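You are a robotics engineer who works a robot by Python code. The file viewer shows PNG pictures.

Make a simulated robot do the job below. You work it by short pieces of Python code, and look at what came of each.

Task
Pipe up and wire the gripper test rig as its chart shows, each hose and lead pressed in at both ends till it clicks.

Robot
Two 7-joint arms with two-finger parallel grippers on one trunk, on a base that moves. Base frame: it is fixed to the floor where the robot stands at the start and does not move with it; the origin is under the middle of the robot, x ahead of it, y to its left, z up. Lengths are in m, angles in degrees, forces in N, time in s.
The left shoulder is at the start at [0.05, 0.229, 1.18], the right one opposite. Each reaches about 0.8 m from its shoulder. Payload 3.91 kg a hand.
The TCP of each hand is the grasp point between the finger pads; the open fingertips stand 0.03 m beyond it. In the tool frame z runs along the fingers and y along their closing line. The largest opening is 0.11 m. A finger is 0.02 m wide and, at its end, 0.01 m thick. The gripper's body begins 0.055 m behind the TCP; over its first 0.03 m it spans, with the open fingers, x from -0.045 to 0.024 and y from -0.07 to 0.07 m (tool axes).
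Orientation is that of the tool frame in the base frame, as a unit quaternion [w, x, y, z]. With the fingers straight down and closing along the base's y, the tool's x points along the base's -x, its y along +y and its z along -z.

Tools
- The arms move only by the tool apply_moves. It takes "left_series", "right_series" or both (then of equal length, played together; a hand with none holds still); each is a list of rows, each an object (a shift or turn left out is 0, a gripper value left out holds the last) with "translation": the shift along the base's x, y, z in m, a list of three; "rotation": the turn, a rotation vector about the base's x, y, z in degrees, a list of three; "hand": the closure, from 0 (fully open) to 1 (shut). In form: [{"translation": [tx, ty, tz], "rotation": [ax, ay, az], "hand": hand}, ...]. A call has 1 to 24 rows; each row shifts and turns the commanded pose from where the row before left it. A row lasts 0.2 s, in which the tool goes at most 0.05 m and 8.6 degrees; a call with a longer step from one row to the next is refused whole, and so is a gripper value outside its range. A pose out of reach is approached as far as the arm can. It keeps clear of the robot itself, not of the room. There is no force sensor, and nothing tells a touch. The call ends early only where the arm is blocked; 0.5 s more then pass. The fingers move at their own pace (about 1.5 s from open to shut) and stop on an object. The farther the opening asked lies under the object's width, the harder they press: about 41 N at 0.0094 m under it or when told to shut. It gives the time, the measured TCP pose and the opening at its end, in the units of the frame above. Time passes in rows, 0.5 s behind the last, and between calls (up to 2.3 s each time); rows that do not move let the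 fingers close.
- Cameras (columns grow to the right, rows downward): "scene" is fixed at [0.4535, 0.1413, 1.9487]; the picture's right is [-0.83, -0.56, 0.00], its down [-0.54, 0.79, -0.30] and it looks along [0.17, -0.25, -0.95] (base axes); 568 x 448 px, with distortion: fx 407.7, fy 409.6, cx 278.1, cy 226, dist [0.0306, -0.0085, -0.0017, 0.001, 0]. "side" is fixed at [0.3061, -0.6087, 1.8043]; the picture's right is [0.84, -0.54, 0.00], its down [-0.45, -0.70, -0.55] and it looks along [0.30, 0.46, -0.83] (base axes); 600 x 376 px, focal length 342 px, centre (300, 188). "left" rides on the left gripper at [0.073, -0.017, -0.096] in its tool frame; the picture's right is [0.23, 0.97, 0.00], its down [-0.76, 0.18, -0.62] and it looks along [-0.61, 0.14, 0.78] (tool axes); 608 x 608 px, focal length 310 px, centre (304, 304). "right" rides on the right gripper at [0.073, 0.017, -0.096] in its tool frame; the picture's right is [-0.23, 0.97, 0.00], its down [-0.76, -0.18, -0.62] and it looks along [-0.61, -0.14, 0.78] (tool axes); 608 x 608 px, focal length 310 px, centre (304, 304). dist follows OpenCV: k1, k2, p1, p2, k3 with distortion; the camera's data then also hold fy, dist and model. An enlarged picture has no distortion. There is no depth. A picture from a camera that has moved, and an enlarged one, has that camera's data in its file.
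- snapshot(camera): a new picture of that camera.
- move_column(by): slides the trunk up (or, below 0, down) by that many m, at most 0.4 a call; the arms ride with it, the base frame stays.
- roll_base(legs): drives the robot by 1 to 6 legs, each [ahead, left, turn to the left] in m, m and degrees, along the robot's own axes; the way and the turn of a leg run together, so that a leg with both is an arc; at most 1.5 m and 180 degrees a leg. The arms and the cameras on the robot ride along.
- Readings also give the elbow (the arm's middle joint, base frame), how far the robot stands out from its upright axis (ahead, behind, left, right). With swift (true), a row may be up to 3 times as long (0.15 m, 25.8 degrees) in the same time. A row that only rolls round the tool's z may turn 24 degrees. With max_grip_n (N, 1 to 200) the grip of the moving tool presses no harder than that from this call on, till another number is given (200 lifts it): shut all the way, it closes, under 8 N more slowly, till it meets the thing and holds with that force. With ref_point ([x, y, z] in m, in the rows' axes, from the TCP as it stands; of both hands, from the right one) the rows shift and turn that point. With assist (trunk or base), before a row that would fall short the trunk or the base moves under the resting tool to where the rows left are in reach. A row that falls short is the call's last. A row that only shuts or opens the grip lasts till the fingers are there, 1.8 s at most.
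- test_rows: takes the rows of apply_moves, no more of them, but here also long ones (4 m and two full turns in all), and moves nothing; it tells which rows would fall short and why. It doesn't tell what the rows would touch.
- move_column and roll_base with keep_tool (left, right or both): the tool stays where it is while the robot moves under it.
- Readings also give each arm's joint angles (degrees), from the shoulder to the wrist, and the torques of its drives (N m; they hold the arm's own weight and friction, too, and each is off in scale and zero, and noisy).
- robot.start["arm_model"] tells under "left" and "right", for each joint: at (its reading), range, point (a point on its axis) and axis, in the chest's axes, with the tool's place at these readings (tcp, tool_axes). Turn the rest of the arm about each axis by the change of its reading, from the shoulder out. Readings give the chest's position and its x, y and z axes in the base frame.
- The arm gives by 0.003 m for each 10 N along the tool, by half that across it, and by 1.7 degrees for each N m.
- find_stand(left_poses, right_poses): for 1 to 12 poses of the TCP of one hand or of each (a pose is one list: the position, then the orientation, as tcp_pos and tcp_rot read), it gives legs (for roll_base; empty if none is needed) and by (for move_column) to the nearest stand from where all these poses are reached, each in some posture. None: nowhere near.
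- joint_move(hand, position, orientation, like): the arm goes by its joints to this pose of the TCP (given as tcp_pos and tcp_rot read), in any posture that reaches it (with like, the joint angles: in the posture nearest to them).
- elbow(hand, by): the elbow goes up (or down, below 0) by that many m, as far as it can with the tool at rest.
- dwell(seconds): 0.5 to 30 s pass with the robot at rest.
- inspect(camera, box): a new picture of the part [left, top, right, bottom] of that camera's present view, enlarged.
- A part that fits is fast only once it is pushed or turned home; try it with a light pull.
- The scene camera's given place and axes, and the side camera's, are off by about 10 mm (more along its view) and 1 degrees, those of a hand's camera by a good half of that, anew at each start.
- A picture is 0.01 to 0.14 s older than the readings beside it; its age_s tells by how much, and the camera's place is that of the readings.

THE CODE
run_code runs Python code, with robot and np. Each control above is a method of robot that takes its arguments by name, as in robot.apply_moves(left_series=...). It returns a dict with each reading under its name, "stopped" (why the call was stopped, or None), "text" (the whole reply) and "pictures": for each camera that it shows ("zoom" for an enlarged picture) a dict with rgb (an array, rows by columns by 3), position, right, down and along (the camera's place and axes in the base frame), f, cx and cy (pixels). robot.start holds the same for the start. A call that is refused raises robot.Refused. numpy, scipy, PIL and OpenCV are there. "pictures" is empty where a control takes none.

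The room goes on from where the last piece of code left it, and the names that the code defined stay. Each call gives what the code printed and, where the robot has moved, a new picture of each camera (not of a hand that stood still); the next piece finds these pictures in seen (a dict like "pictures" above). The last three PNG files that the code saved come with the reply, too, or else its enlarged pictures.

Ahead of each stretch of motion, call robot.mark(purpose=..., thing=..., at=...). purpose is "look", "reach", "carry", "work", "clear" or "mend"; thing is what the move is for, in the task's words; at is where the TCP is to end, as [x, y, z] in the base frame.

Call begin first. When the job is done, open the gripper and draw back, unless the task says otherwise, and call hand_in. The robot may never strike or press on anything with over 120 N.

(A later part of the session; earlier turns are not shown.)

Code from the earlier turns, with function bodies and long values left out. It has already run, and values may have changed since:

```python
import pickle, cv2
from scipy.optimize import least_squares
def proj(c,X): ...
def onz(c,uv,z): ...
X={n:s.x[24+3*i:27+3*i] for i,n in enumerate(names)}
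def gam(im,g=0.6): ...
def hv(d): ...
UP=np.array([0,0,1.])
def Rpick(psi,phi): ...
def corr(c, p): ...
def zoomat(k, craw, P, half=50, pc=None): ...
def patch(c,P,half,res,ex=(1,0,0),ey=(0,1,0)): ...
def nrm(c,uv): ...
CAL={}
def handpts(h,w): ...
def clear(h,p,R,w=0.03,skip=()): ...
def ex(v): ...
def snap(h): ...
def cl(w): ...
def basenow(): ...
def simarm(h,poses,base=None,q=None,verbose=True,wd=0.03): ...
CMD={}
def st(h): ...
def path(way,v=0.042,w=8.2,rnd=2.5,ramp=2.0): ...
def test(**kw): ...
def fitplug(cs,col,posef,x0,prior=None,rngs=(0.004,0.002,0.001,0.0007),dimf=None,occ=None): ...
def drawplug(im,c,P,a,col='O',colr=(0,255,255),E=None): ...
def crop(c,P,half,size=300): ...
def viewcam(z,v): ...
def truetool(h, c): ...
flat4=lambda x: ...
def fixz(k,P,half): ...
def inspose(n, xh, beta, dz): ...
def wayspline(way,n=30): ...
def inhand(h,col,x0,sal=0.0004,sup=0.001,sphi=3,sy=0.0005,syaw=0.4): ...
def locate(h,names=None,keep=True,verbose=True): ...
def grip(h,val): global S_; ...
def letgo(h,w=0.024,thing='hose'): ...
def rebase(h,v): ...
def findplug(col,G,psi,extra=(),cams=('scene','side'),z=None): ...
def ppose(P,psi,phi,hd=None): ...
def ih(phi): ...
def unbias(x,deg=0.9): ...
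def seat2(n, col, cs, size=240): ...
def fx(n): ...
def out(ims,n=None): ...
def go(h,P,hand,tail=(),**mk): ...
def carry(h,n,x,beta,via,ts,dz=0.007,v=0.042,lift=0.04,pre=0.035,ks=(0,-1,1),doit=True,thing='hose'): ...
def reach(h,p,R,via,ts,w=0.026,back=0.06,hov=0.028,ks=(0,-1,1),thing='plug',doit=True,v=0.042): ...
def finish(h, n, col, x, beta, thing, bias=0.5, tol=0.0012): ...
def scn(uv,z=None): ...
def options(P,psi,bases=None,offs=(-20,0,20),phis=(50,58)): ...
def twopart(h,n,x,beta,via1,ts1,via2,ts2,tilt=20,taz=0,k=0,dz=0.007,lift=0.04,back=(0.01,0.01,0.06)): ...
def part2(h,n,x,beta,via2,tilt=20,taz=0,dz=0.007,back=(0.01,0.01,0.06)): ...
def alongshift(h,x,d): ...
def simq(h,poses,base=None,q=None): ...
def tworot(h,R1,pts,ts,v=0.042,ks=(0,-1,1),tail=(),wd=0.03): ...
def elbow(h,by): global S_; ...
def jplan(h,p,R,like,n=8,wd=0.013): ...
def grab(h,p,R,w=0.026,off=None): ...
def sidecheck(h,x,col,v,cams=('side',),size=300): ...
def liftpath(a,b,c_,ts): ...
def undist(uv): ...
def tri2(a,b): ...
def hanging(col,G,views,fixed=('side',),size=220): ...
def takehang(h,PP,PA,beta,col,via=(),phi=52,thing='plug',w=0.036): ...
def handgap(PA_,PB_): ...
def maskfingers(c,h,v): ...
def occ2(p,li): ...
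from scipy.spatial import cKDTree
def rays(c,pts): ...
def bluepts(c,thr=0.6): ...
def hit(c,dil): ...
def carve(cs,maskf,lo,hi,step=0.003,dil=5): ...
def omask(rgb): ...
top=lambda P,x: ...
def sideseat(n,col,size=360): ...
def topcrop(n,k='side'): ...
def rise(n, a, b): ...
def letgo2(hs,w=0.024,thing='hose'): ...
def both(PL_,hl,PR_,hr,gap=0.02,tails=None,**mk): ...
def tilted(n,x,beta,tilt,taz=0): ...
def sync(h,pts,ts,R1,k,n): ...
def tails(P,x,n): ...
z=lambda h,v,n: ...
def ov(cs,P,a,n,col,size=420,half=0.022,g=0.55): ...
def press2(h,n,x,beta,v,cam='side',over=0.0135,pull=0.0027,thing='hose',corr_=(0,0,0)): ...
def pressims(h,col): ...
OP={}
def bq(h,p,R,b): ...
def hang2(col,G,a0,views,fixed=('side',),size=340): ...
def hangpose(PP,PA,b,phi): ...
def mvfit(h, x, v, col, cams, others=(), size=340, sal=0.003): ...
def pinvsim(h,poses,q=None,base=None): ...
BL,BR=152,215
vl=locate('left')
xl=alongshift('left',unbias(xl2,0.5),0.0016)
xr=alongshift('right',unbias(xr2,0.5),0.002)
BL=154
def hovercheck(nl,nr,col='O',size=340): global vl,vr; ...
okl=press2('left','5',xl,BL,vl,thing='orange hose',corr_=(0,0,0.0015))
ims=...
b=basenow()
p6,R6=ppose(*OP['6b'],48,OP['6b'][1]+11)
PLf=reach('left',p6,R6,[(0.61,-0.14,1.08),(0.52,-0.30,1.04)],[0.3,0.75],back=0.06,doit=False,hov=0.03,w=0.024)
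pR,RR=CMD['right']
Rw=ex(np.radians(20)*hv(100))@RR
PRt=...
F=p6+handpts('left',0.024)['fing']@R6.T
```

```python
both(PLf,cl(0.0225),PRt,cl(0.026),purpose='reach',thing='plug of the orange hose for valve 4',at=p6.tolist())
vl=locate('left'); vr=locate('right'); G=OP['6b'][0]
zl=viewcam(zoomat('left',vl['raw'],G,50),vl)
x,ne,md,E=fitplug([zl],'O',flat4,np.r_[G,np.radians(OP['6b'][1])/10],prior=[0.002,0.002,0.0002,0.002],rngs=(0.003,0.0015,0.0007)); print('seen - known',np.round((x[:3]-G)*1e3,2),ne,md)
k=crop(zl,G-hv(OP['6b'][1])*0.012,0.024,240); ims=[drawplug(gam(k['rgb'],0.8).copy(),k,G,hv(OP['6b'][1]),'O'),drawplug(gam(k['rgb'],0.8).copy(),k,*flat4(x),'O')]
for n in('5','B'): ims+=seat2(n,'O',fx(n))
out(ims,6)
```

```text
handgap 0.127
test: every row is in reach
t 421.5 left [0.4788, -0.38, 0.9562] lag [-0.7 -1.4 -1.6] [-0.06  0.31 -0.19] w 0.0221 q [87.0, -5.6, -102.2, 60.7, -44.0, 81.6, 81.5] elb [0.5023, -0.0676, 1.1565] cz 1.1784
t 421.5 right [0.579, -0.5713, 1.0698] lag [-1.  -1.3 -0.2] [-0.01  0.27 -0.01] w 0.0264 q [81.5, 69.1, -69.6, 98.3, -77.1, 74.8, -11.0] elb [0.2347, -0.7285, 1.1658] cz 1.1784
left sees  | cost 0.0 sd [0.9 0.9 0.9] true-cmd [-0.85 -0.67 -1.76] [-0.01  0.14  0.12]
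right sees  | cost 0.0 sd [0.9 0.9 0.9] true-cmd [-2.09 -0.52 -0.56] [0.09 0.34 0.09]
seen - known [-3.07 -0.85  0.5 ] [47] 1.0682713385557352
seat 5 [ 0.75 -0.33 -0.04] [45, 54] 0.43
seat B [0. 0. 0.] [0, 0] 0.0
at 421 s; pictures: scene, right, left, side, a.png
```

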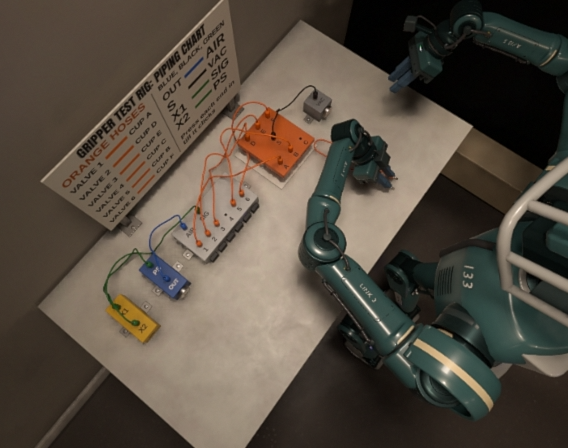

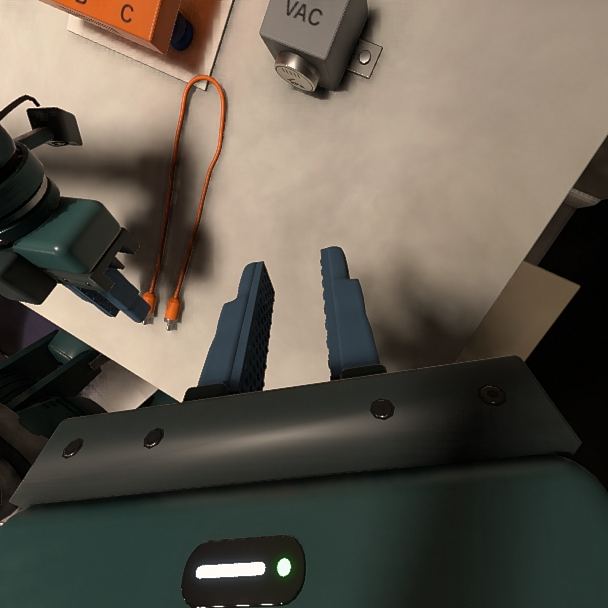

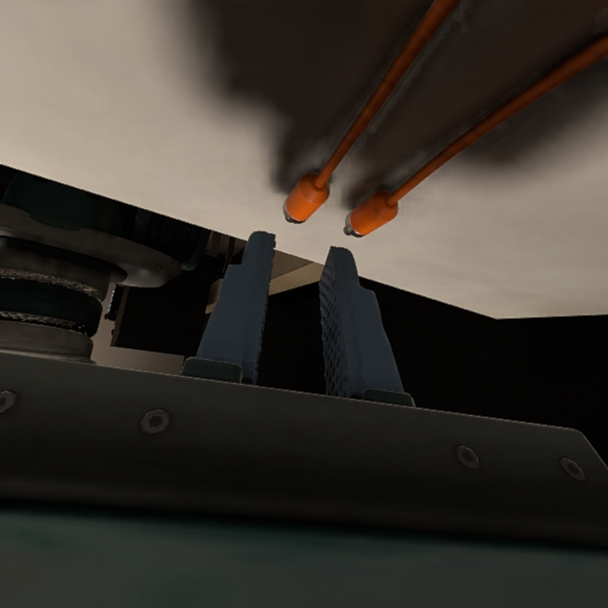

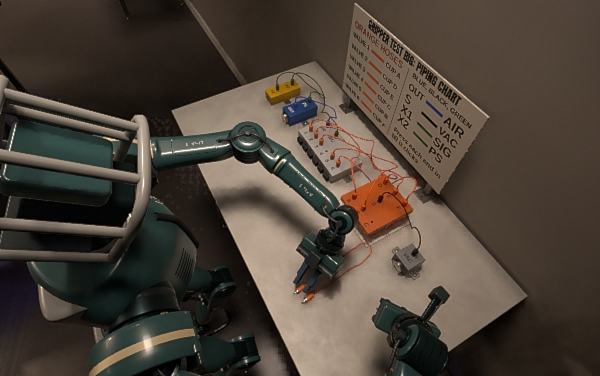

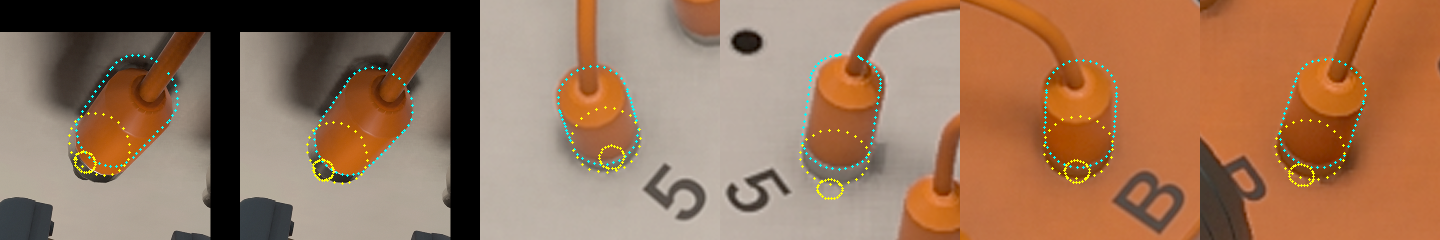

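```python
grab('left',p6+np.array([0,0.0005,0]),R6,w=0.0225,off=np.array([0.0002,-0.0004,-0.0022]))
xl,im=inhand('left','O',ih(48),sphi=3); vl=locate('left'); out([im]+sidecheck('left',ih(48),'O',vl,cams=('side','scene'),size=340))
BL=170
Rside=tilted('4',ih(48),BL-10,22,-40); p=CMD['left'][0]
PLf=tworot('left',Rside,[p+UP*0.05,(0.53,-0.28,1.03),(0.615,-0.16,1.025)],[0.03,0.45,1],ks=(0,),wd=0.013,v=0.035); pinvsim('left',PLf)
```

```text
t 423.2 left [0.4788, -0.3794, 0.9299] lag [-0.7 -1.3  2.1] [-0.04 -0.01  0.08] w 0.0125 q [84.3, -6.4, -103.6, 58.8, -45.4, 80.5, 79.5] elb [0.5015, -0.0713, 1.1424] cz 1.1784
inhand phi 46.7 yaw 0.1  tip shift mm along 0.10 up -0.33 y -0.14 [24] 0.74
left sees  | cost 0.0 sd [0.9 0.9 0.9] true-cmd [ 0.32 -1.24  1.97] [-0.04  0.04  0.15]
side px per mm along [-4.8  5.2] tip px [114. 230.]
scene px per mm along [6.9 2.1] tip px [249. 195.]
tau 43 score 13 left 13 rows; min margin [57. 17. 34. 29. 57. 33. 88.] end [ 111.   33. -112.  115. -107.   70.   71.] {'fing': ('table', 9, 0), 'body': ('table', 63, 0), 'cam': ('table', 41, 0), 'wrist': ('table', 85, 0)}
elbow low [ 0.5021 -0.0688  1.1438]
left pinv end [ 117.   31. -118.  115. -104.   65.   72.] elbow low [ 0.5022 -0.0697  1.1477] margin 17.0
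at 423 s; pictures: scene, left, side, a.png
```

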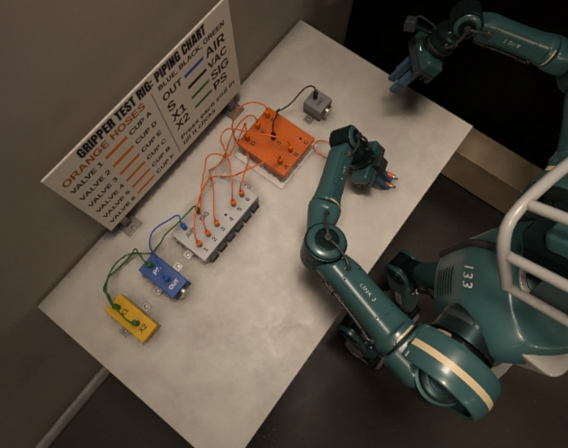

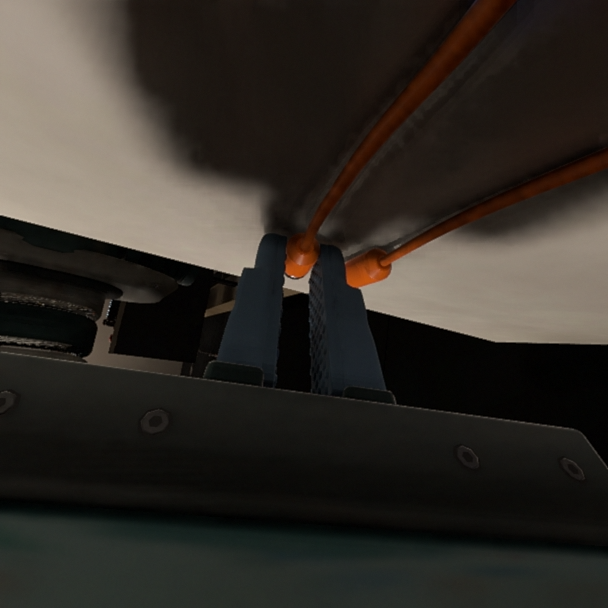

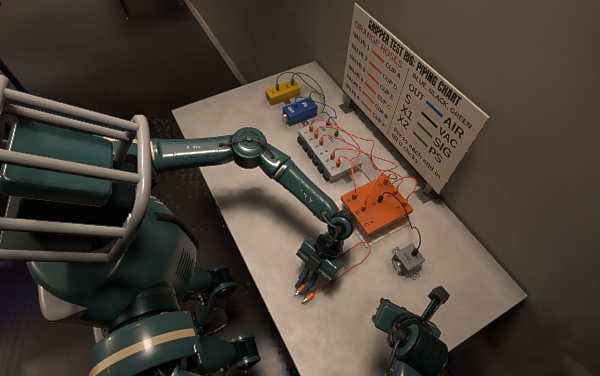

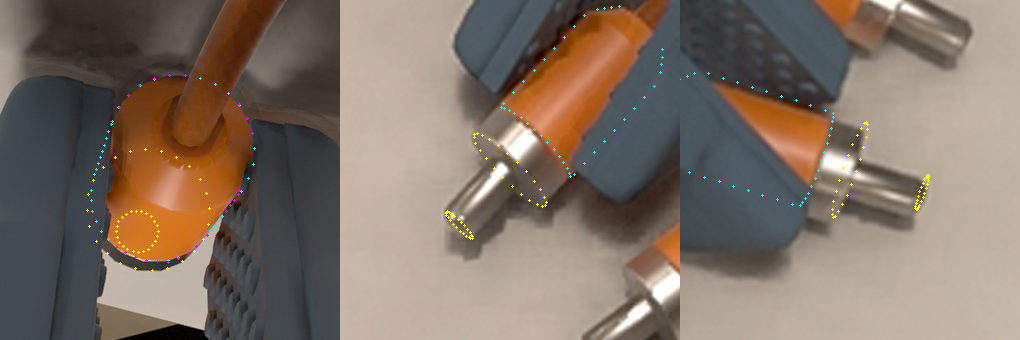

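```python
xl=unbias(xl,0.5)
PLf=tworot('left',Rside,[p+UP*0.05,(0.515,-0.28,1.035),(0.58,-0.16,1.03)],[0.03,0.45,1],ks=(0,),wd=0.013,v=0.035)
Rh=Rpick(-165,56)
PRt=tworot('right',Rh,[(0.55,-0.50,1.06),(0.52,-0.43,1.02)],[0.5,1],ks=(0,),v=0.025); pinvsim('right',PRt)
PRt=[CMD['right']]*max(0,len(PLf)+1-len(PRt))+PRt
both(PLf,1.0,PRt,cl(0.028),purpose='reach',thing='plug of the orange hose for cup C',at=PRt[-1][0].tolist())
vl=locate('left'); vr=locate('right'); xl2,im=inhand('left','O',xl,sphi=2); out([im]+sidecheck('left',xl2,'O',vl,size=340))
```

```text
tau 43 score 13 left 13 rows; min margin [55. 17. 34. 22. 58. 33. 88.] end [ 115.   33. -113.  122. -106.   71.   77.] {'fing': ('table', 9, 0), 'body': ('table', 63, 0), 'cam': ('table', 41, 0), 'wrist': ('table', 85, 0)}
elbow low [ 0.5021 -0.0688  1.1438]
tau 22 score 11 right 11 rows; min margin [ 58.  47.  24.  45.  85.  14. 146.] end [ 112.   24. -123.   84.  -51.  100.   26.] {'fing': ('table', 91, 10), 'body': ('table', 154, 10), 'cam': ('plate', 99, 10), 'wrist': ('plate', 149, 10)}
elbow low [ 0.2374 -0.7277  1.1657]
right pinv end [ 89.  30. -89.  84. -72. 119.  37.] elbow low [ 0.2371 -0.7279  1.1671] margin -4.0
handgap 0.13
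test: every row is in reach
t 426.6 left [0.581, -0.1606, 1.0331] lag [ 1.  -0.6  3.1] [ 0.07  0.02 -0.16] w 0.0119 q [120.6, 30.4, -118.3, 121.3, -103.0, 66.0, 77.6] elb [0.4653, 0.1287, 1.3095] cz 1.176
t 426.6 right [0.5193, -0.4299, 1.0205] lag [-0.7  0.1  0.5] [ 0.07  0.25 -0.14] w 0.0283 q [101.6, 28.6, -107.2, 84.1, -60.9, 109.2, 31.7] elb [0.4003, -0.5993, 1.2268] cz 1.176
left sees  | cost 0.0 sd [0.9 0.9 0.9] true-cmd [-0.77 -0.15  2.7 ] [ 0.01  0.06 -0.13]
right sees  | cost 0.0 sd [0.9 0.9 0.9] true-cmd [-0.96  0.64  1.27] [ 0.11  0.33 -0.19]
inhand phi 46.0 yaw 0.0  tip shift mm along 0.07 up -0.77 y -0.10 [19] 0.66
side px per mm along [-2.4  3.3] tip px [142. 207.]
at 427 s; pictures: scene, right, left, side, a.png
```

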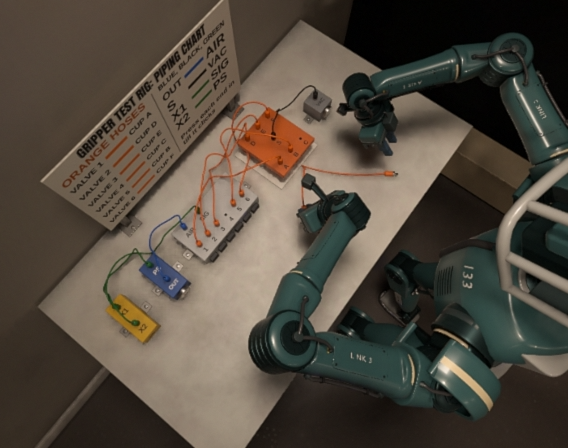

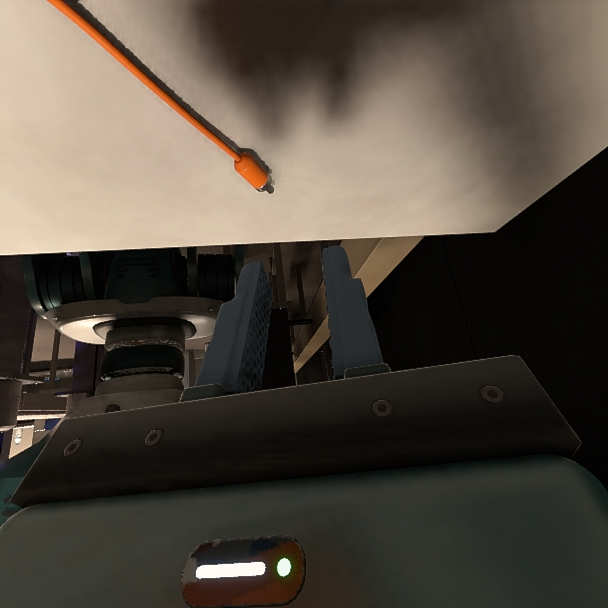

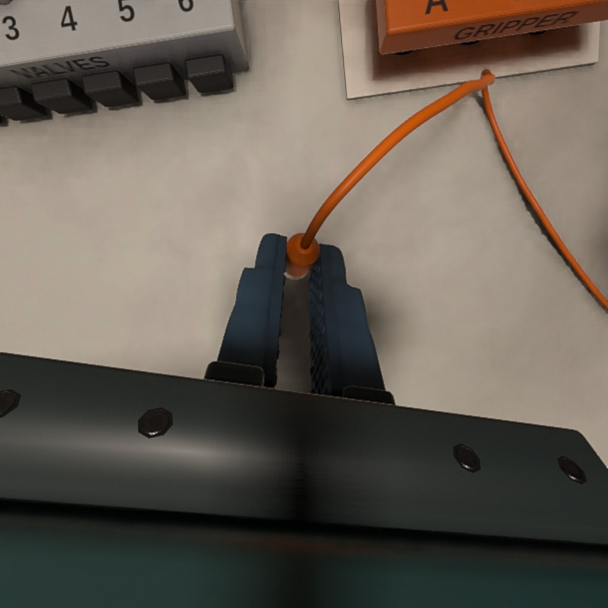

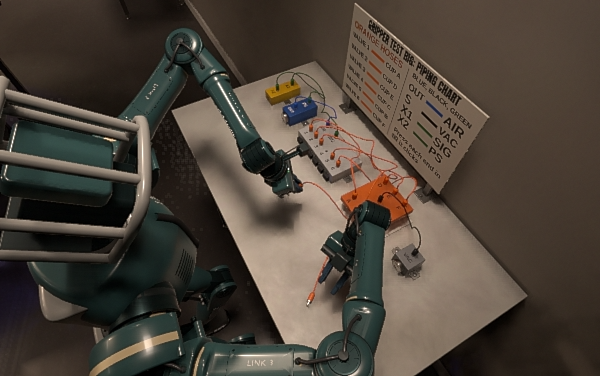

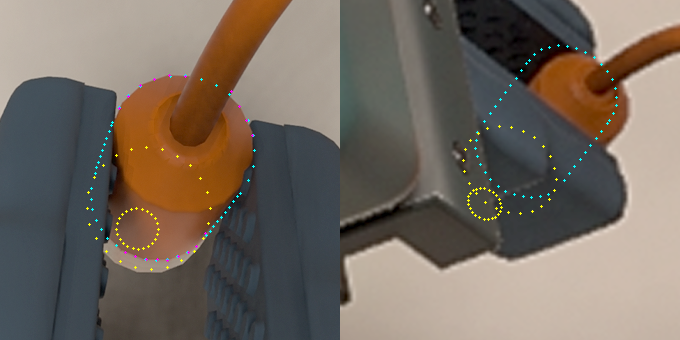

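```python
G=scn((393,173)); G2=scn((385,173)); ps=np.degrees(np.arctan2(*(G-G2)[1::-1]))
P_,ps_,ims=findplug('O',G,ps); out(ims)
for ph in (52,57,62): print(ph,[(o,bq('right',*ppose(P_,ps_,ph,ps_+o),basenow()),float(handgap([CMD['left']],[ppose(P_,ps_,ph,ps_+o)]))) for o in (-20,-12,0)])
print([(ph,be,bq('right',*inspose('C',ih(ph),be,0),basenow())) for ph in (52,57,62) for be in (205,215,225)])
```

```text
O [ 0.4616 -0.423   0.905 ] heading -148.9 [41, 38] 0.4
52 [(-20, '21(j7 33)', 0.133), (-12, '20(j7 27)', 0.114), (0, '19(j7 21)', 0.086)]
57 [(-20, '23(j7 36)', 0.132), (-12, '24(j7 30)', 0.117), (0, '21(j7 24)', 0.091)]
62 [(-20, '27(j7 38)', 0.134), (-12, '26(j7 33)', 0.12), (0, '24(j7 25)', 0.099)]
[(52, 205, '32(j7 50)'), (52, 215, '49(j7 23)'), (52, 225, '54(j7 -6)'), (57, 205, '23(j7 38)'), (57, 215, '42(j7 25)'), (57, 225, '53(j7 -8)'), (62, 205, '17(j7 29)'), (62, 215, '37(j7 12)'), (62, 225, '53(j7 -11)')]
at 427 s; pictures: a.png
```

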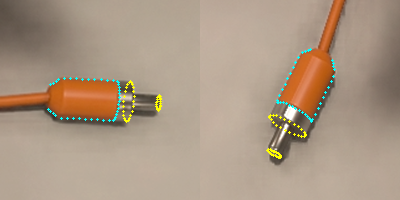

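```python
p6,R6=ppose(P_,ps_,54,ps_-12); CMD['right']=(CMD['right'][0]+np.array([-0.0005,0.0002,0.0003]),CMD['right'][1])
P=path(wayspline([CMD['right'],(p6+UP*0.04,R6),(p6+UP*0.012,R6),(p6,R6)]),v=0.022,w=5); simarm('right',P)
go('right',P,cl(0.03),purpose='reach',thing='plug of the orange hose for cup C',at=p6.tolist()); grip('right',1); st('right')
xr,im=inhand('right','O',ih(54),sphi=3); vr=locate('right'); out([im]+sidecheck('right',ih(54),'O',vr,cams=('side','scene'),size=340))
BR=218
TL=(np.array([0.695,-0.02,1.125]),tilted('4',xl,BL,18)); TR=(np.array([0.665,-0.385,1.115]),tilted('C',ih(53),BR,18))
pL,pR=CMD['left'][0],CMD['right'][0]
PRt=tworot('right',TR[1],[pR+UP*0.05,np.array([0.56,-0.41,1.06]),TR[0]],[0.04,0.5,1],wd=0.013,ks=(0,),v=0.03); pinvsim('right',PRt)
PLf=tworot('left',TL[1],[np.array([0.595,-0.13,1.09]),np.array([0.64,-0.07,1.125]),TL[0]],[0.3,0.65,1],wd=0.013,ks=(0,),v=0.018); pinvsim('left',PLf)
n=max(len(PLf),len(PRt)); print(np.round(np.linalg.norm(tails(PLf,xl,n)-tails(PRt,xr,n),axis=1),2),handgap(PLf,PRt))
```

```text
right 7 rows; min margin [ 62.  45.  24.  53. 105.  11. 142.] end [ 101.   22. -123.   89.  -59.   93.   29.] {'fing': ('table', 1, 6), 'body': ('table', 61, 6), 'cam': ('table', 47, 6), 'wrist': ('table', 88, 6)}
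test: every row is in reach
t 428.4 right [0.4882, -0.4111, 0.9295] lag [ 0.4 -1.   0.4] [-0.26  0.46 -0.26] w 0.0304 q [94.3, 25.7, -113.8, 88.9, -65.3, 98.9, 32.5] elb [0.4105, -0.5869, 1.1954] cz 1.1781
t 429.2 right [0.4886, -0.4106, 0.9295] lag [ 0.8 -0.5  0.4] [-0.15  0.48 -0.29] w 0.0121 q [94.3, 25.7, -113.7, 88.8, -65.3, 98.9, 32.5] elb [0.4114, -0.5855, 1.1933] cz 1.1781
inhand phi 53.5 yaw -0.1  tip shift mm along 0.04 up 0.89 y 0.08 [15] 0.43
right sees  | cost 0.0 sd [0.9 0.9 0.9] true-cmd [-0.23  1.37  0.56] [-0.17  0.43 -0.36]
side px per mm along [-4.4  5.6] tip px [119. 234.]
scene px per mm along [7.  1.7] tip px [251. 190.]
tau -21 score 13 right 13 rows; min margin [ 59.  48.  30.  48.  93.  18. 141.] end [105.  43. -97.  92. -71.  54.   6.] {'fing': ('table', 8, 0), 'body': ('table', 69, 0), 'cam': ('table', 55, 0), 'wrist': ('table', 96, 0)}
elbow low [ 0.4127 -0.5841  1.208 ]
right pinv end [100.  43. -90.  92. -76.  58.   7.] elbow low [ 0.4109 -0.589   1.1958] margin 15.0
tau -15 score 15 left 15 rows; min margin [48. 55. 30. 22. 60. 41. 94.] end [ 115.   55. -102.  102.  -94.   73.   48.] {'fing': ('table', 103, 0), 'body': ('table', 166, 0), 'cam': ('plugA', 199, 0), 'wrist': ('table', 206, 0)}
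elbow low [0.4176 0.237  1.2556]
left pinv end [ 126.   52. -116.  102.  -88.   66.   48.] elbow low [0.4075 0.2314 1.2901] margin 22.0
[0.29 0.29 0.29 0.29 0.29 0.3  0.3  0.31 0.31 0.32 0.32 0.33 0.34 0.35 0.35] 0.117
at 429 s; pictures: scene, right, side, a.png
```

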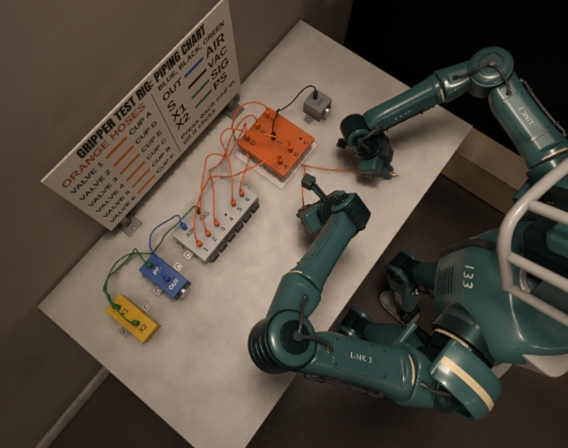

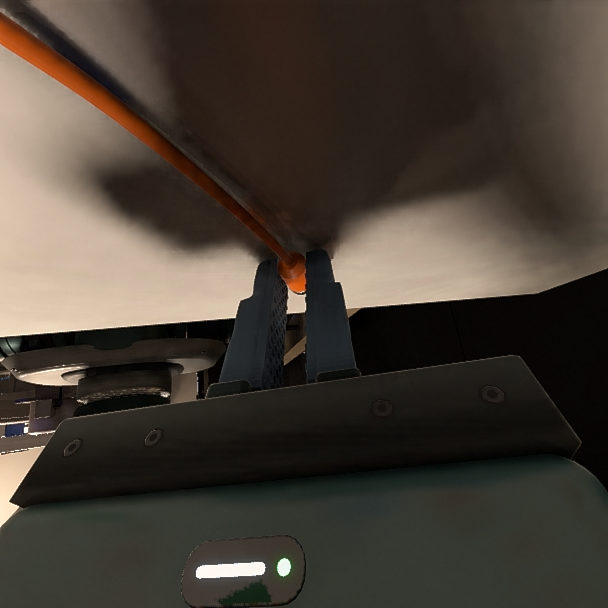

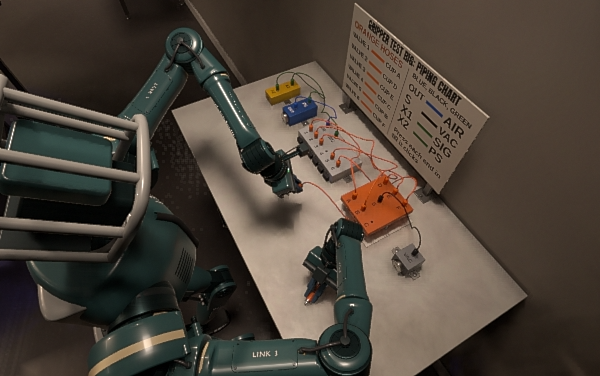

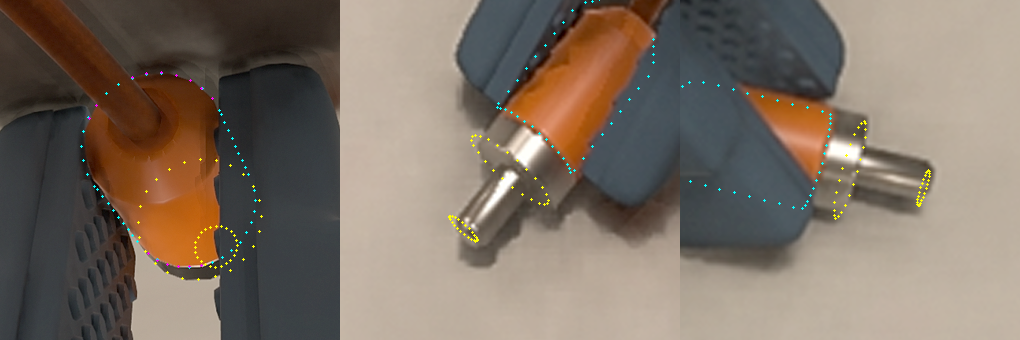

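```python
TL=(np.array([0.695,-0.02,1.135]),TL[1]); TR=(np.array([0.665,-0.385,1.125]),TR[1])
PRt=tworot('right',TR[1],[pR+UP*0.06,np.array([0.505,-0.42,1.07]),np.array([0.58,-0.41,1.125]),TR[0]],[0.06,0.35,0.75,1],wd=0.013,ks=(0,),v=0.032); pinvsim('right',PRt)
PLf=tworot('left',TL[1],[np.array([0.582,-0.12,1.10]),np.array([0.62,-0.055,1.14]),TL[0]],[0.3,0.65,1],wd=0.013,ks=(0,),v=0.019); pinvsim('left',PLf)
n=max(len(PLf),len(PRt)); d_=np.linalg.norm(tails(PLf,xl,n)-tails(PRt,xr,n),axis=1); print(np.round(d_,2)); assert d_.max()<0.385
both(PLf,1.0,PRt,1.0,purpose='carry',thing='orange hose to valve 4 and cup C',at=TL[0].tolist())
vl=locate('left'); vr=locate('right')
xl2,im1=inhand('left','O',xl,sphi=2); xr2,im2=inhand('right','O',xr,sphi=2)
out([im1,im2]+sidecheck('left',xl2,'O',vl,size=340)+sidecheck('right',xr2,'O',vr,cams=('scene',),size=340))
```

```text
tau -21 score 14 right 14 rows; min margin [ 52.  48.  29.  42.  95.  18. 141.] end [ 108.   43. -100.   91.  -69.   54.    5.] {'fing': ('table', 8, 0), 'body': ('table', 69, 0), 'cam': ('table', 55, 0), 'wrist': ('table', 96, 0)}
elbow low [ 0.4125 -0.5842  1.2083]
right pinv end [102.  43. -90.  91. -75.  58.   7.] elbow low [ 0.4108 -0.5892  1.196 ] margin 15.0
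tau -15 score 16 left 16 rows; min margin [44. 55. 30. 21. 60. 39. 94.] end [ 119.   54. -105.  102.  -91.   72.   48.] {'fing': ('table', 103, 0), 'body': ('table', 166, 0), 'cam': ('plugA', 199, 0), 'wrist': ('table', 206, 0)}
elbow low [0.4145 0.2351 1.2681]
left pinv end [ 127.   52. -116.  102.  -87.   67.   48.] elbow low [0.4065 0.2304 1.2935] margin 21.0
[0.29 0.29 0.29 0.3  0.3  0.31 0.32 0.32 0.33 0.34 0.34 0.34 0.34 0.34 0.35 0.35]
handgap 0.117
test: every row is in reach
t 432.8 left [0.6952, -0.0208, 1.1382] lag [ 0.2 -0.8  3.2] [ 0.02 -0.3  -0.11] w 0.0119 q [126.5, 51.9, -115.4, 101.4, -87.2, 67.0, 47.4] elb [0.4059, 0.2283, 1.2939] cz 1.1777
t 432.8 right [0.6663, -0.3856, 1.1255] lag [ 1.3 -0.6  0.5] [-0.33  0.54  0.14] w 0.012 q [102.4, 42.8, -90.8, 90.8, -73.6, 58.6, 6.5] elb [0.3518, -0.659, 1.2286] cz 1.1777
left sees 4 C | cost 1.6 sd [0.51 0.58 0.53] true-cmd [0.43 0.06 2.37] [-0.04 -0.2  -0.07]
right sees C | cost 0.7 sd [0.55 0.58 0.89] true-cmd [0.61 0.01 0.13] [-0.31  0.48  0.09]
inhand phi 46.5 yaw -0.1  tip shift mm along 0.02 up -0.56 y -0.20 [18] 0.51
inhand phi 52.6 yaw -0.1  tip shift mm along 0.01 up -0.52 y 0.10 [15] 0.41
side px per mm along [-1.9  5.7] tip px [148. 235.]
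scene px per mm along [1.1 4.8] tip px [183. 225.]
at 433 s; pictures: scene, right, left, side, a.png
```

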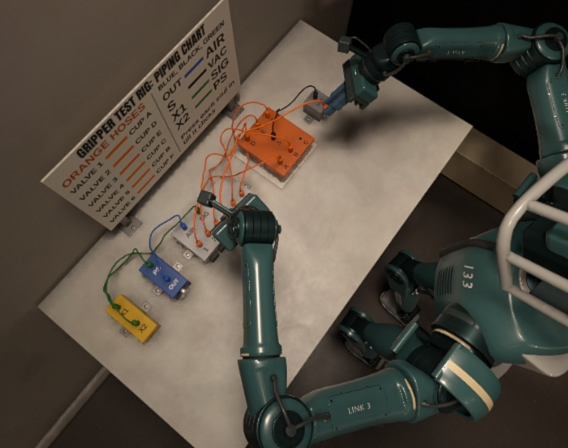

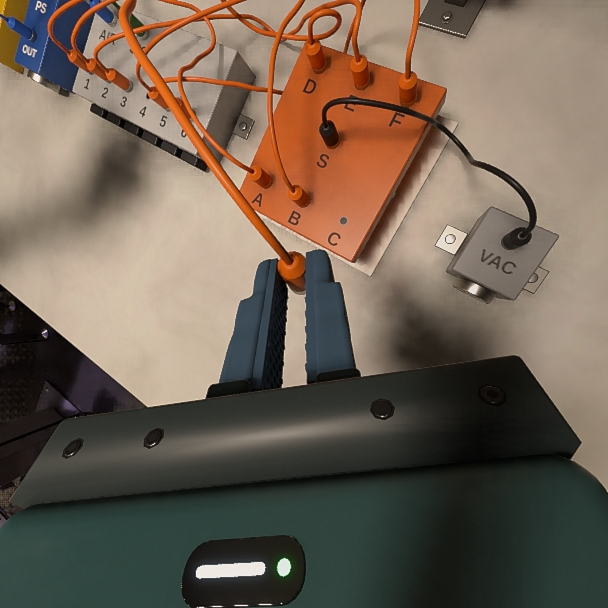

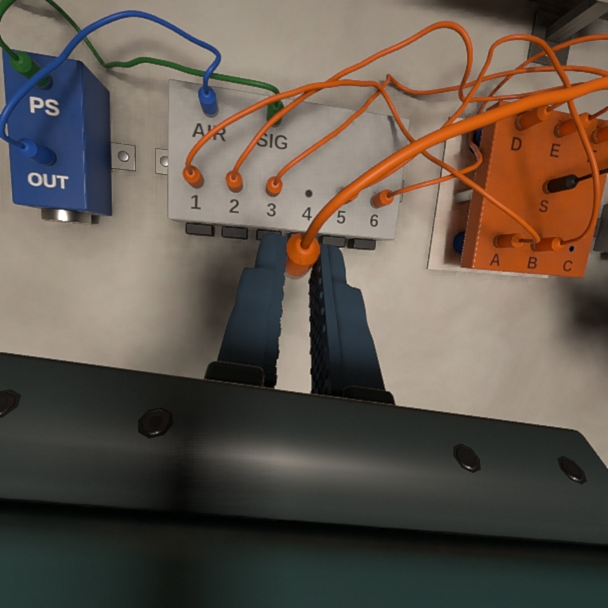

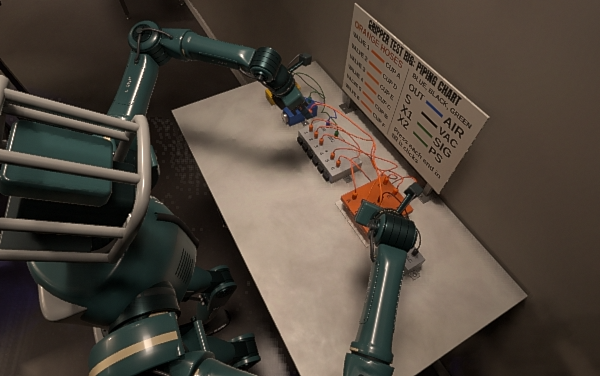

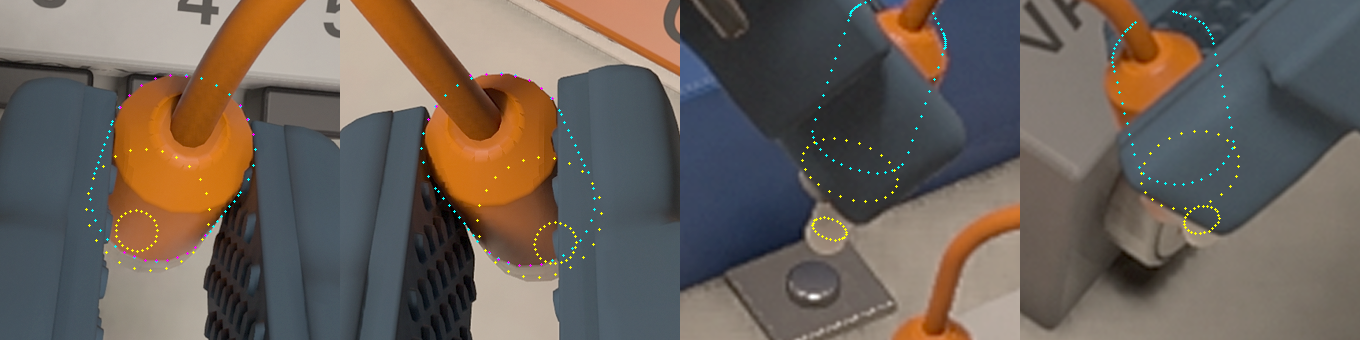

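```python
rebase('left',vl); rebase('right',vr); CMD['left']=(CMD['left'][0]-UP*0.0007,CMD['left'][1])
xl=alongshift('left',unbias(xl2,0.5),0.0012); xr=alongshift('right',unbias(xr2,0.5),0.0022); BL=171
PLf=part2('left','4',xl,BL,[(0.772,-0.045,1.115)],tilt=20,dz=0.009,back=(0.006,0.0,0.062)); pinvsim('left',PLf)
PRt=part2('right','C',xr,BR,[(0.74,-0.355,1.115)],tilt=20,dz=0.009,back=(0.010,-0.004,0.06)); pinvsim('right',PRt)
both(PLf,1.0,PRt,1.0,purpose='carry',thing='orange hose to valve 4 and cup C',at=PLf[-1][0].tolist())
hovercheck('4','C')
```

```text
left 8 rows; min margin [45. 66. 33. 40. 29. 48. 98.] end [  97.   50. -109.  104. -135.   53.   74.] {'fing': ('plug3', 10, 6), 'body': ('plug2', 71, 7), 'cam': ('plug3', 125, 7), 'wrist': ('plug2', 122, 7)}
left pinv end [ 108.   46. -124.  104. -133.   47.   81.] elbow low [0.4521 0.2015 1.2386] margin 23.0
right 8 rows; min margin [ 68.  54.  56.  50.  57.  55. 158.] end [  83.   41.  -90.   94. -107.   34.   14.] {'fing': ('plugB', 21, 7), 'body': ('plugVAC', 78, 7), 'cam': ('plugB', 144, 7), 'wrist': ('plugVAC', 122, 7)}
right pinv end [  90.   40. -100.   94. -105.   28.   17.] elbow low [ 0.365  -0.6492  1.1747] margin 47.0
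handgap 0.224
test: every row is in reach
t 434.8 left [0.742, -0.0543, 0.9964] lag [-1.9 -1.4 -0.6] [-0.31  0.09 -0.07] w 0.0119 q [107.9, 46.2, -123.1, 104.0, -133.2, 46.9, 80.8] elb [0.4508, 0.2026, 1.2334] cz 1.176
t 434.8 right [0.704, -0.3567, 1.0103] lag [-0.3 -0.4 -0.7] [0.23 0.03 0.31] w 0.012 q [91.4, 40.5, -101.3, 94.5, -103.2, 27.2, 16.8] elb [0.3648, -0.649, 1.1782] cz 1.176
left sees  | cost 0.0 sd [0.9 0.9 0.9] true-cmd [-0.37  0.52 -1.86] [-0.21  0.16 -0.15]
right sees  | cost 0.0 sd [0.9 0.9 0.9] true-cmd [-2.81  0.26 -0.59] [0.2  0.11 0.28]
 tip-port mm [-0.5   0.29  7.09] lean deg [-0.16 -0.21]
 tip-port mm [-2.96  0.51  8.43] lean deg [-0.11  0.2 ]
4 [[5.4, -2.6], [-3.7, -4.3], [0.5, -4.2]]
4 [[-5.2, -3.5], [-3.9, 5.1], [-0.8, -2.1]]
C [[5.1, -3.0], [-4.1, -4.9], [1.2, -3.1]]
C [[-5.4, -3.3], [-3.6, 4.8], [0.3, -3.2]]
at 435 s; pictures: scene, right, left, side, a.png
```

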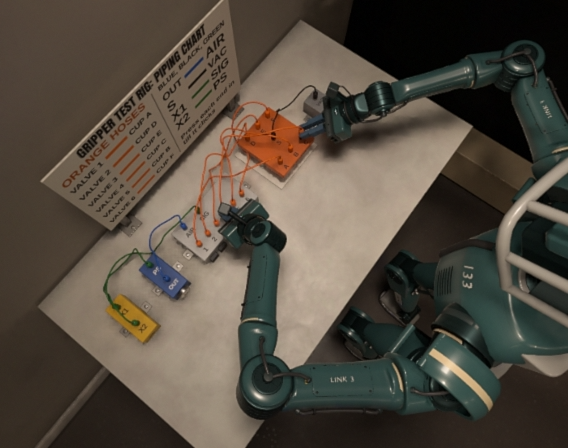

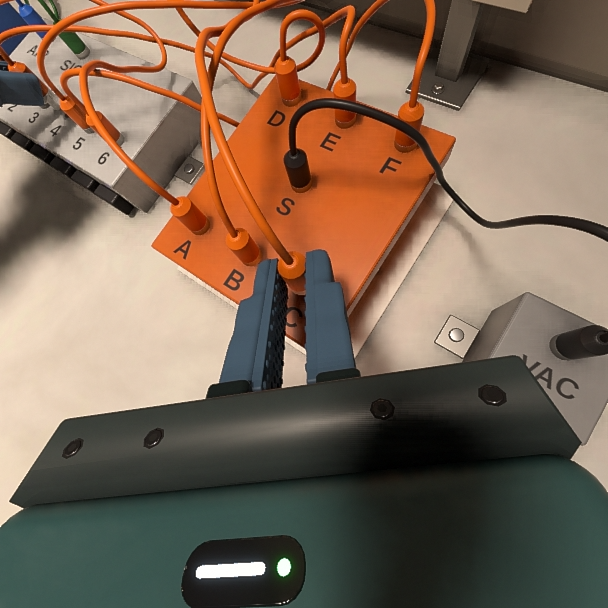

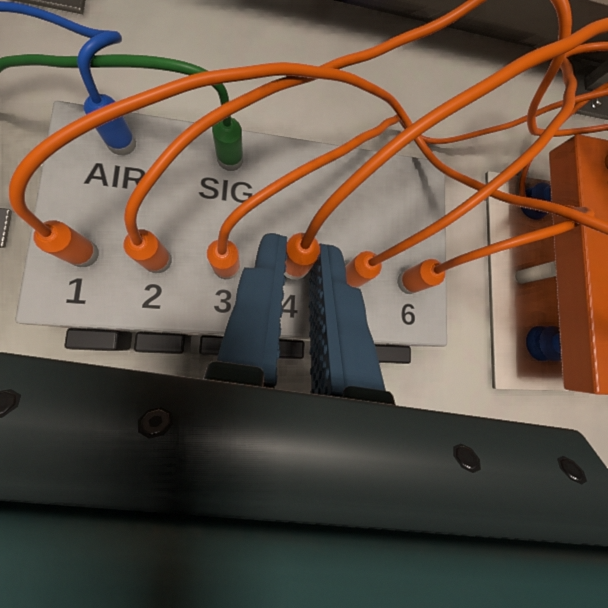

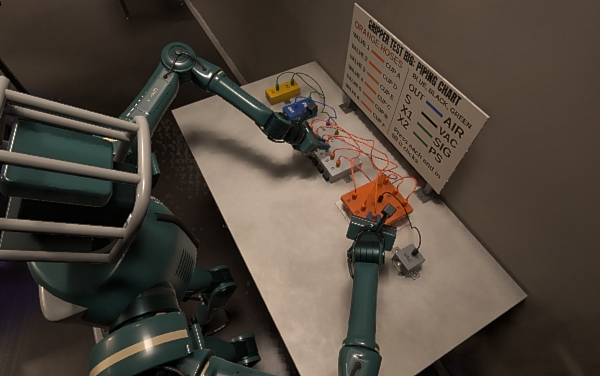

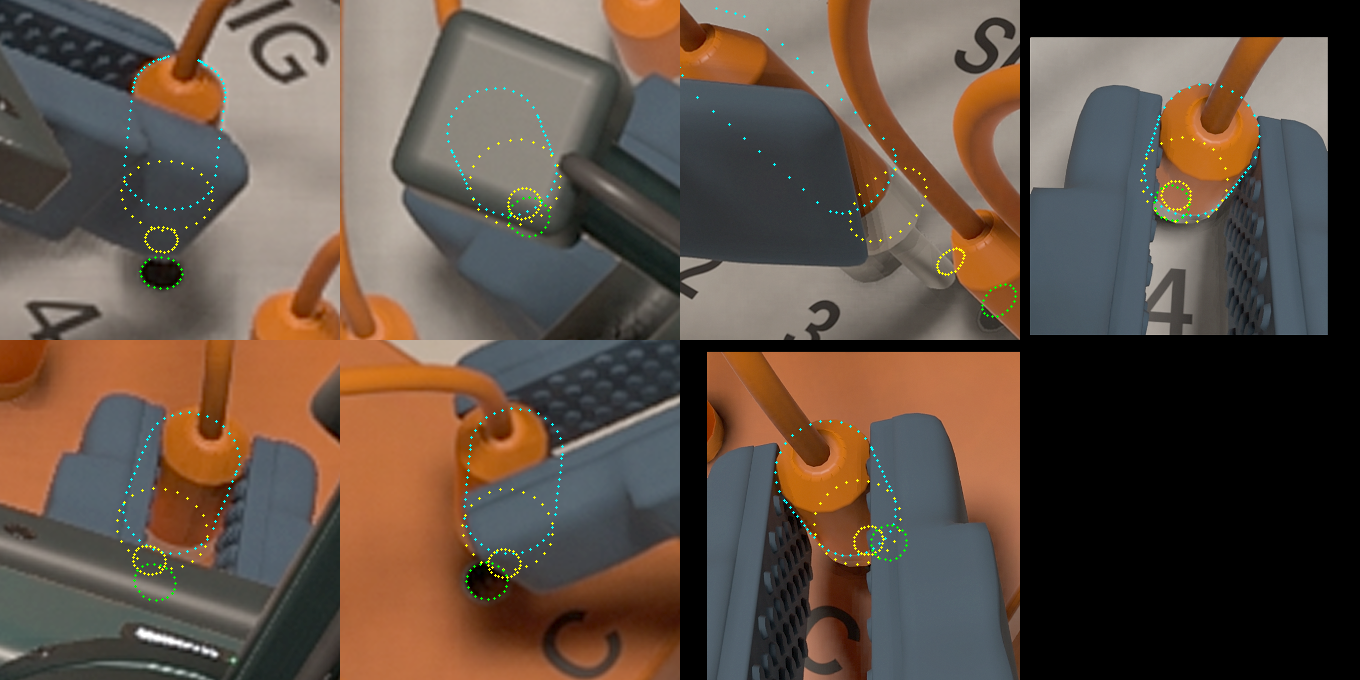

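```python
def locate_lab(h,labs,z0):
    c=snap(h); c0=corr(c,CAL[h]); Ps=[];UV=[];names=[]
    for nm,uv in labs.items():
        L=onz(c0,uv,z0); zc=corr(zoomat(h,c,L,50),CAL[h]); res=0.00015
        T,g=patch(zc,L,0.0075,res); f=lambda im:cv2.GaussianBlur(im.astype(np.float32).max(2),(0,0),2.5); bestm=None; offs=[]
        for k in('scene','side'):
            I,gg=patch(fixz(k,L,50),L,0.0135,res); m=cv2.matchTemplate(f(I),f(T),cv2.TM_CCOEFF_NORMED); _,sc,_,(i,j)=cv2.minMaxLoc(m)
            if sc>0.85: offs.append(np.array([gg[i]-g[0],gg[j]-g[0],0]))
        if offs:
            o=np.mean(offs,0); Ps.append(L+o); UV.append(nrm(zc,proj(zc,L))); names.append('%s%s'%(nm,np.round(np.array(offs)[:,:2]*1e3,1).tolist()))
    P=np.array(Ps).reshape(-1,3); uv=np.array(UV).reshape(-1,2)
    def res_(e):
        k=corr(c,CAL[h]+e); q=(P-k['C'])@k['R'].T
        return np.r_[((q[:,:2]/q[:,2:]-uv)/(0.00018/q[:,2:])).ravel(),e[:3]/0.0012,e[3:]/np.radians(0.12)]
    s=least_squares(res_,np.zeros(6),x_scale=1e-3,loss='soft_l1',f_scale=2); v=dict(k=h,e=s.x,raw=c,ob={n:0 for n in names}); v['tool']=truetool(h,viewcam(c,v))
    print(h,' '.join(names),'cost %.1f'%s.cost,'true-cmd',np.round((v['tool'][0]-CMD[h][0])*1e3,2)); return v
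LL={'1':(76,291),'2':(152,296),'6':(408,314),'AIR':(100,175),'SIG':(215,190)}
LR={'A':(183,250),'B':(234,281),'S':(284,206),'D':(276,119),'E':(329,143),'F':(389,166)}
vl=locate_lab('left',LL,X['4'][2]); vr=locate_lab('right',LR,X['C'][2])
_loc=locate; locate=lambda h,**k: {'left':vl,'right':vr}[h]
try: hovercheck('4','C')
finally: locate=_loc
```

```text
left 1[[-0.7, 0.6]] 2[[-0.7, 0.3]] 6[[-0.7, -0.7]] AIR[[-0.4, 0.6]] cost 1.0 true-cmd [-1.17  0.76 -0.36]
right A[[2.0, 0.3], [2.0, 0.2]] B[[2.1, 0.0], [2.1, 0.0]] S[[2.3, 0.2]] D[[2.4, 0.5], [2.4, 0.3]] E[[2.4, 0.2]] F[[2.4, -0.1]] cost 1.9 true-cmd [-0.89 -0.01 -0.06]
 tip-port mm [-1.33  0.58  8.58] lean deg [-0.2 -0.2]
 tip-port mm [-1.01  0.24  8.97] lean deg [-0.05  0.21]
4 [[5.4, -2.6], [-3.7, -4.3], [0.5, -4.2]]
4 [[-5.2, -3.5], [-3.9, 5.1], [-0.8, -2.1]]
C [[5.1, -3.0], [-4.1, -4.9], [1.2, -3.1]]
C [[-5.4, -3.3], [-3.6, 4.8], [0.3, -3.2]]
at 435 s; pictures: a.png
```

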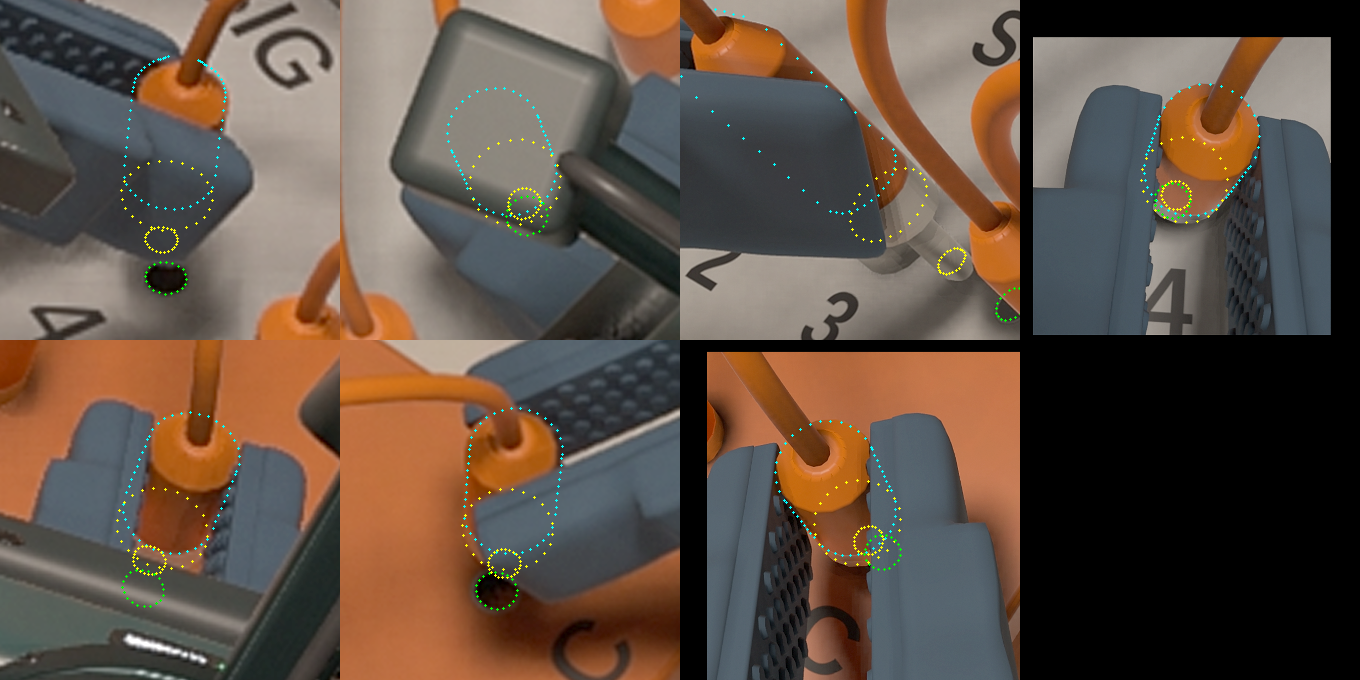

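```python
xl=alongshift('left',xl,0.0012); xr=alongshift('right',xr,0.0006)
LW={'left':{k:onz(viewcam(vl['raw'],vl),uv,X['4'][2]) for k,uv in LL.items()},'right':{k:onz(viewcam(vr['raw'],vr),uv,X['C'][2]) for k,uv in LR.items()}}
def loc_any(h,**k):
    c0=corr(snap(h),CAL[h]); labs={}
    for nm,P in LW[h].items():
        uv=proj(c0,P)
        if 25<uv[0]<583 and 25<uv[1]<345: labs[nm]=uv
    return locate_lab(h,labs,list(LW[h].values())[0][2])
locate=loc_any
try:
    okl=press2('left','4',xl,BL,vl,thing='orange hose'); ims=pressims('left','O')
    if okl:
        letgo('left',w=0.021,thing='orange hose at valve 4')
        vr=locate('right'); okr=press2('right','C',xr,BR,vr,thing='orange hose'); ims+=pressims('right','O')
finally: locate=_loc
out(ims)
```

```text
tip-port mm [-0.98  0.39  7.38] lean deg [-0.2 -0.2]
left 1[[-0.4, 1.2]] 2[[-0.4, 0.9]] 6[[-0.6, -0.1], [-0.6, -0.3]] AIR[[0.0, 1.1]] SIG[[-0.1, 0.6]] cost 0.9 true-cmd [-0.96 -0.03 12.91]
4 pressed F [ 6.1  0.6 18.9] give [-1.  -0.  12.9] ['1[[-0.4, 1.2]]', '2[[-0.4, 0.9]]', '6[[-0.6, -0.1], [-0.6, -0.3]]', 'AIR[[0.0, 1.1]]', 'SIG[[-0.1, 0.6]]'] tip-port mm [  0.55  -0.31 -11.6 ] lean deg [0.2  0.23]
left 1[[0.2, 2.3]] 2[[0.2, 2.0]] 6[[0.0, 1.2], [0.0, 1.1]] AIR[[0.6, 2.1]] SIG[[0.5, 1.7]] cost 1.3 true-cmd [-0.64  0.43 -2.95]
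4 pulled  F [ 1.1 -1.  -6.4] give [-0.6  0.4 -3. ] rise (0.32, array([ 1, -2]), 0.99) tip-port mm [  0.46  -0.27 -11.53] lean deg [-0.28 -0.06]
HOLDS
right A[[2.0, 0.3], [2.0, 0.2]] B[[2.0, 0.2], [2.0, 0.0]] S[[2.3, 0.3]] D[[2.4, 0.6], [2.4, 0.3]] E[[2.6, 0.3], [2.3, 0.0]] F[[2.4, 0.0]] cost 1.6 true-cmd [-1.15 -0.23  0.36]
 tip-port mm [-1.12  0.23  8.8 ] lean deg [-0.03  0.2 ]
right A[[0.5, 0.9], [0.5, 0.8]] B[[0.6, 0.6], [0.6, 0.5]] S[[0.9, 0.9]] D[[1.2, 1.2], [1.2, 1.1]] E[[1.2, 0.9], [1.1, 0.6]] F[[1.1, 0.5]] cost 1.4 true-cmd [-1.26  0.57 13.27]
C pressed F [ 2.2  0.2 17.2] give [-1.3  0.6 13.3] ['A[[0.5, 0.9], [0.5, 0.8]]', 'B[[0.6, 0.6], [0.6, 0.5]]', 'S[[0.9, 0.9]]', 'D[[1.2, 1.2], [1.2, 1.1]]', 'E[[1.2, 0.9], [1.1, 0.6]]', 'F[[1.1, 0.5]]'] tip-port mm [  0.66   0.87 -11.73] lean deg [0.97 0.31]
right A[[0.5, -0.9], [0.5, -1.0]] B[[0.5, -0.7], [0.5, -0.9]] S[[0.3, -0.7]] E[[0.2, -0.7], [0.2, -0.9]] F[[0.2, -0.7]] cost 0.3 true-cmd [-0.71  0.42 -2.28]
C pulled  F [-0.1 -0.  -2.7] give [-0.7  0.4 -2.3] rise (0.65, array([ 4, -2]), 0.99) tip-port mm [  0.52   0.8  -11.58] lean deg [0.12 0.36]
CAME LOOSE?
at 443 s; pictures: scene, right, left, side, a.png
```

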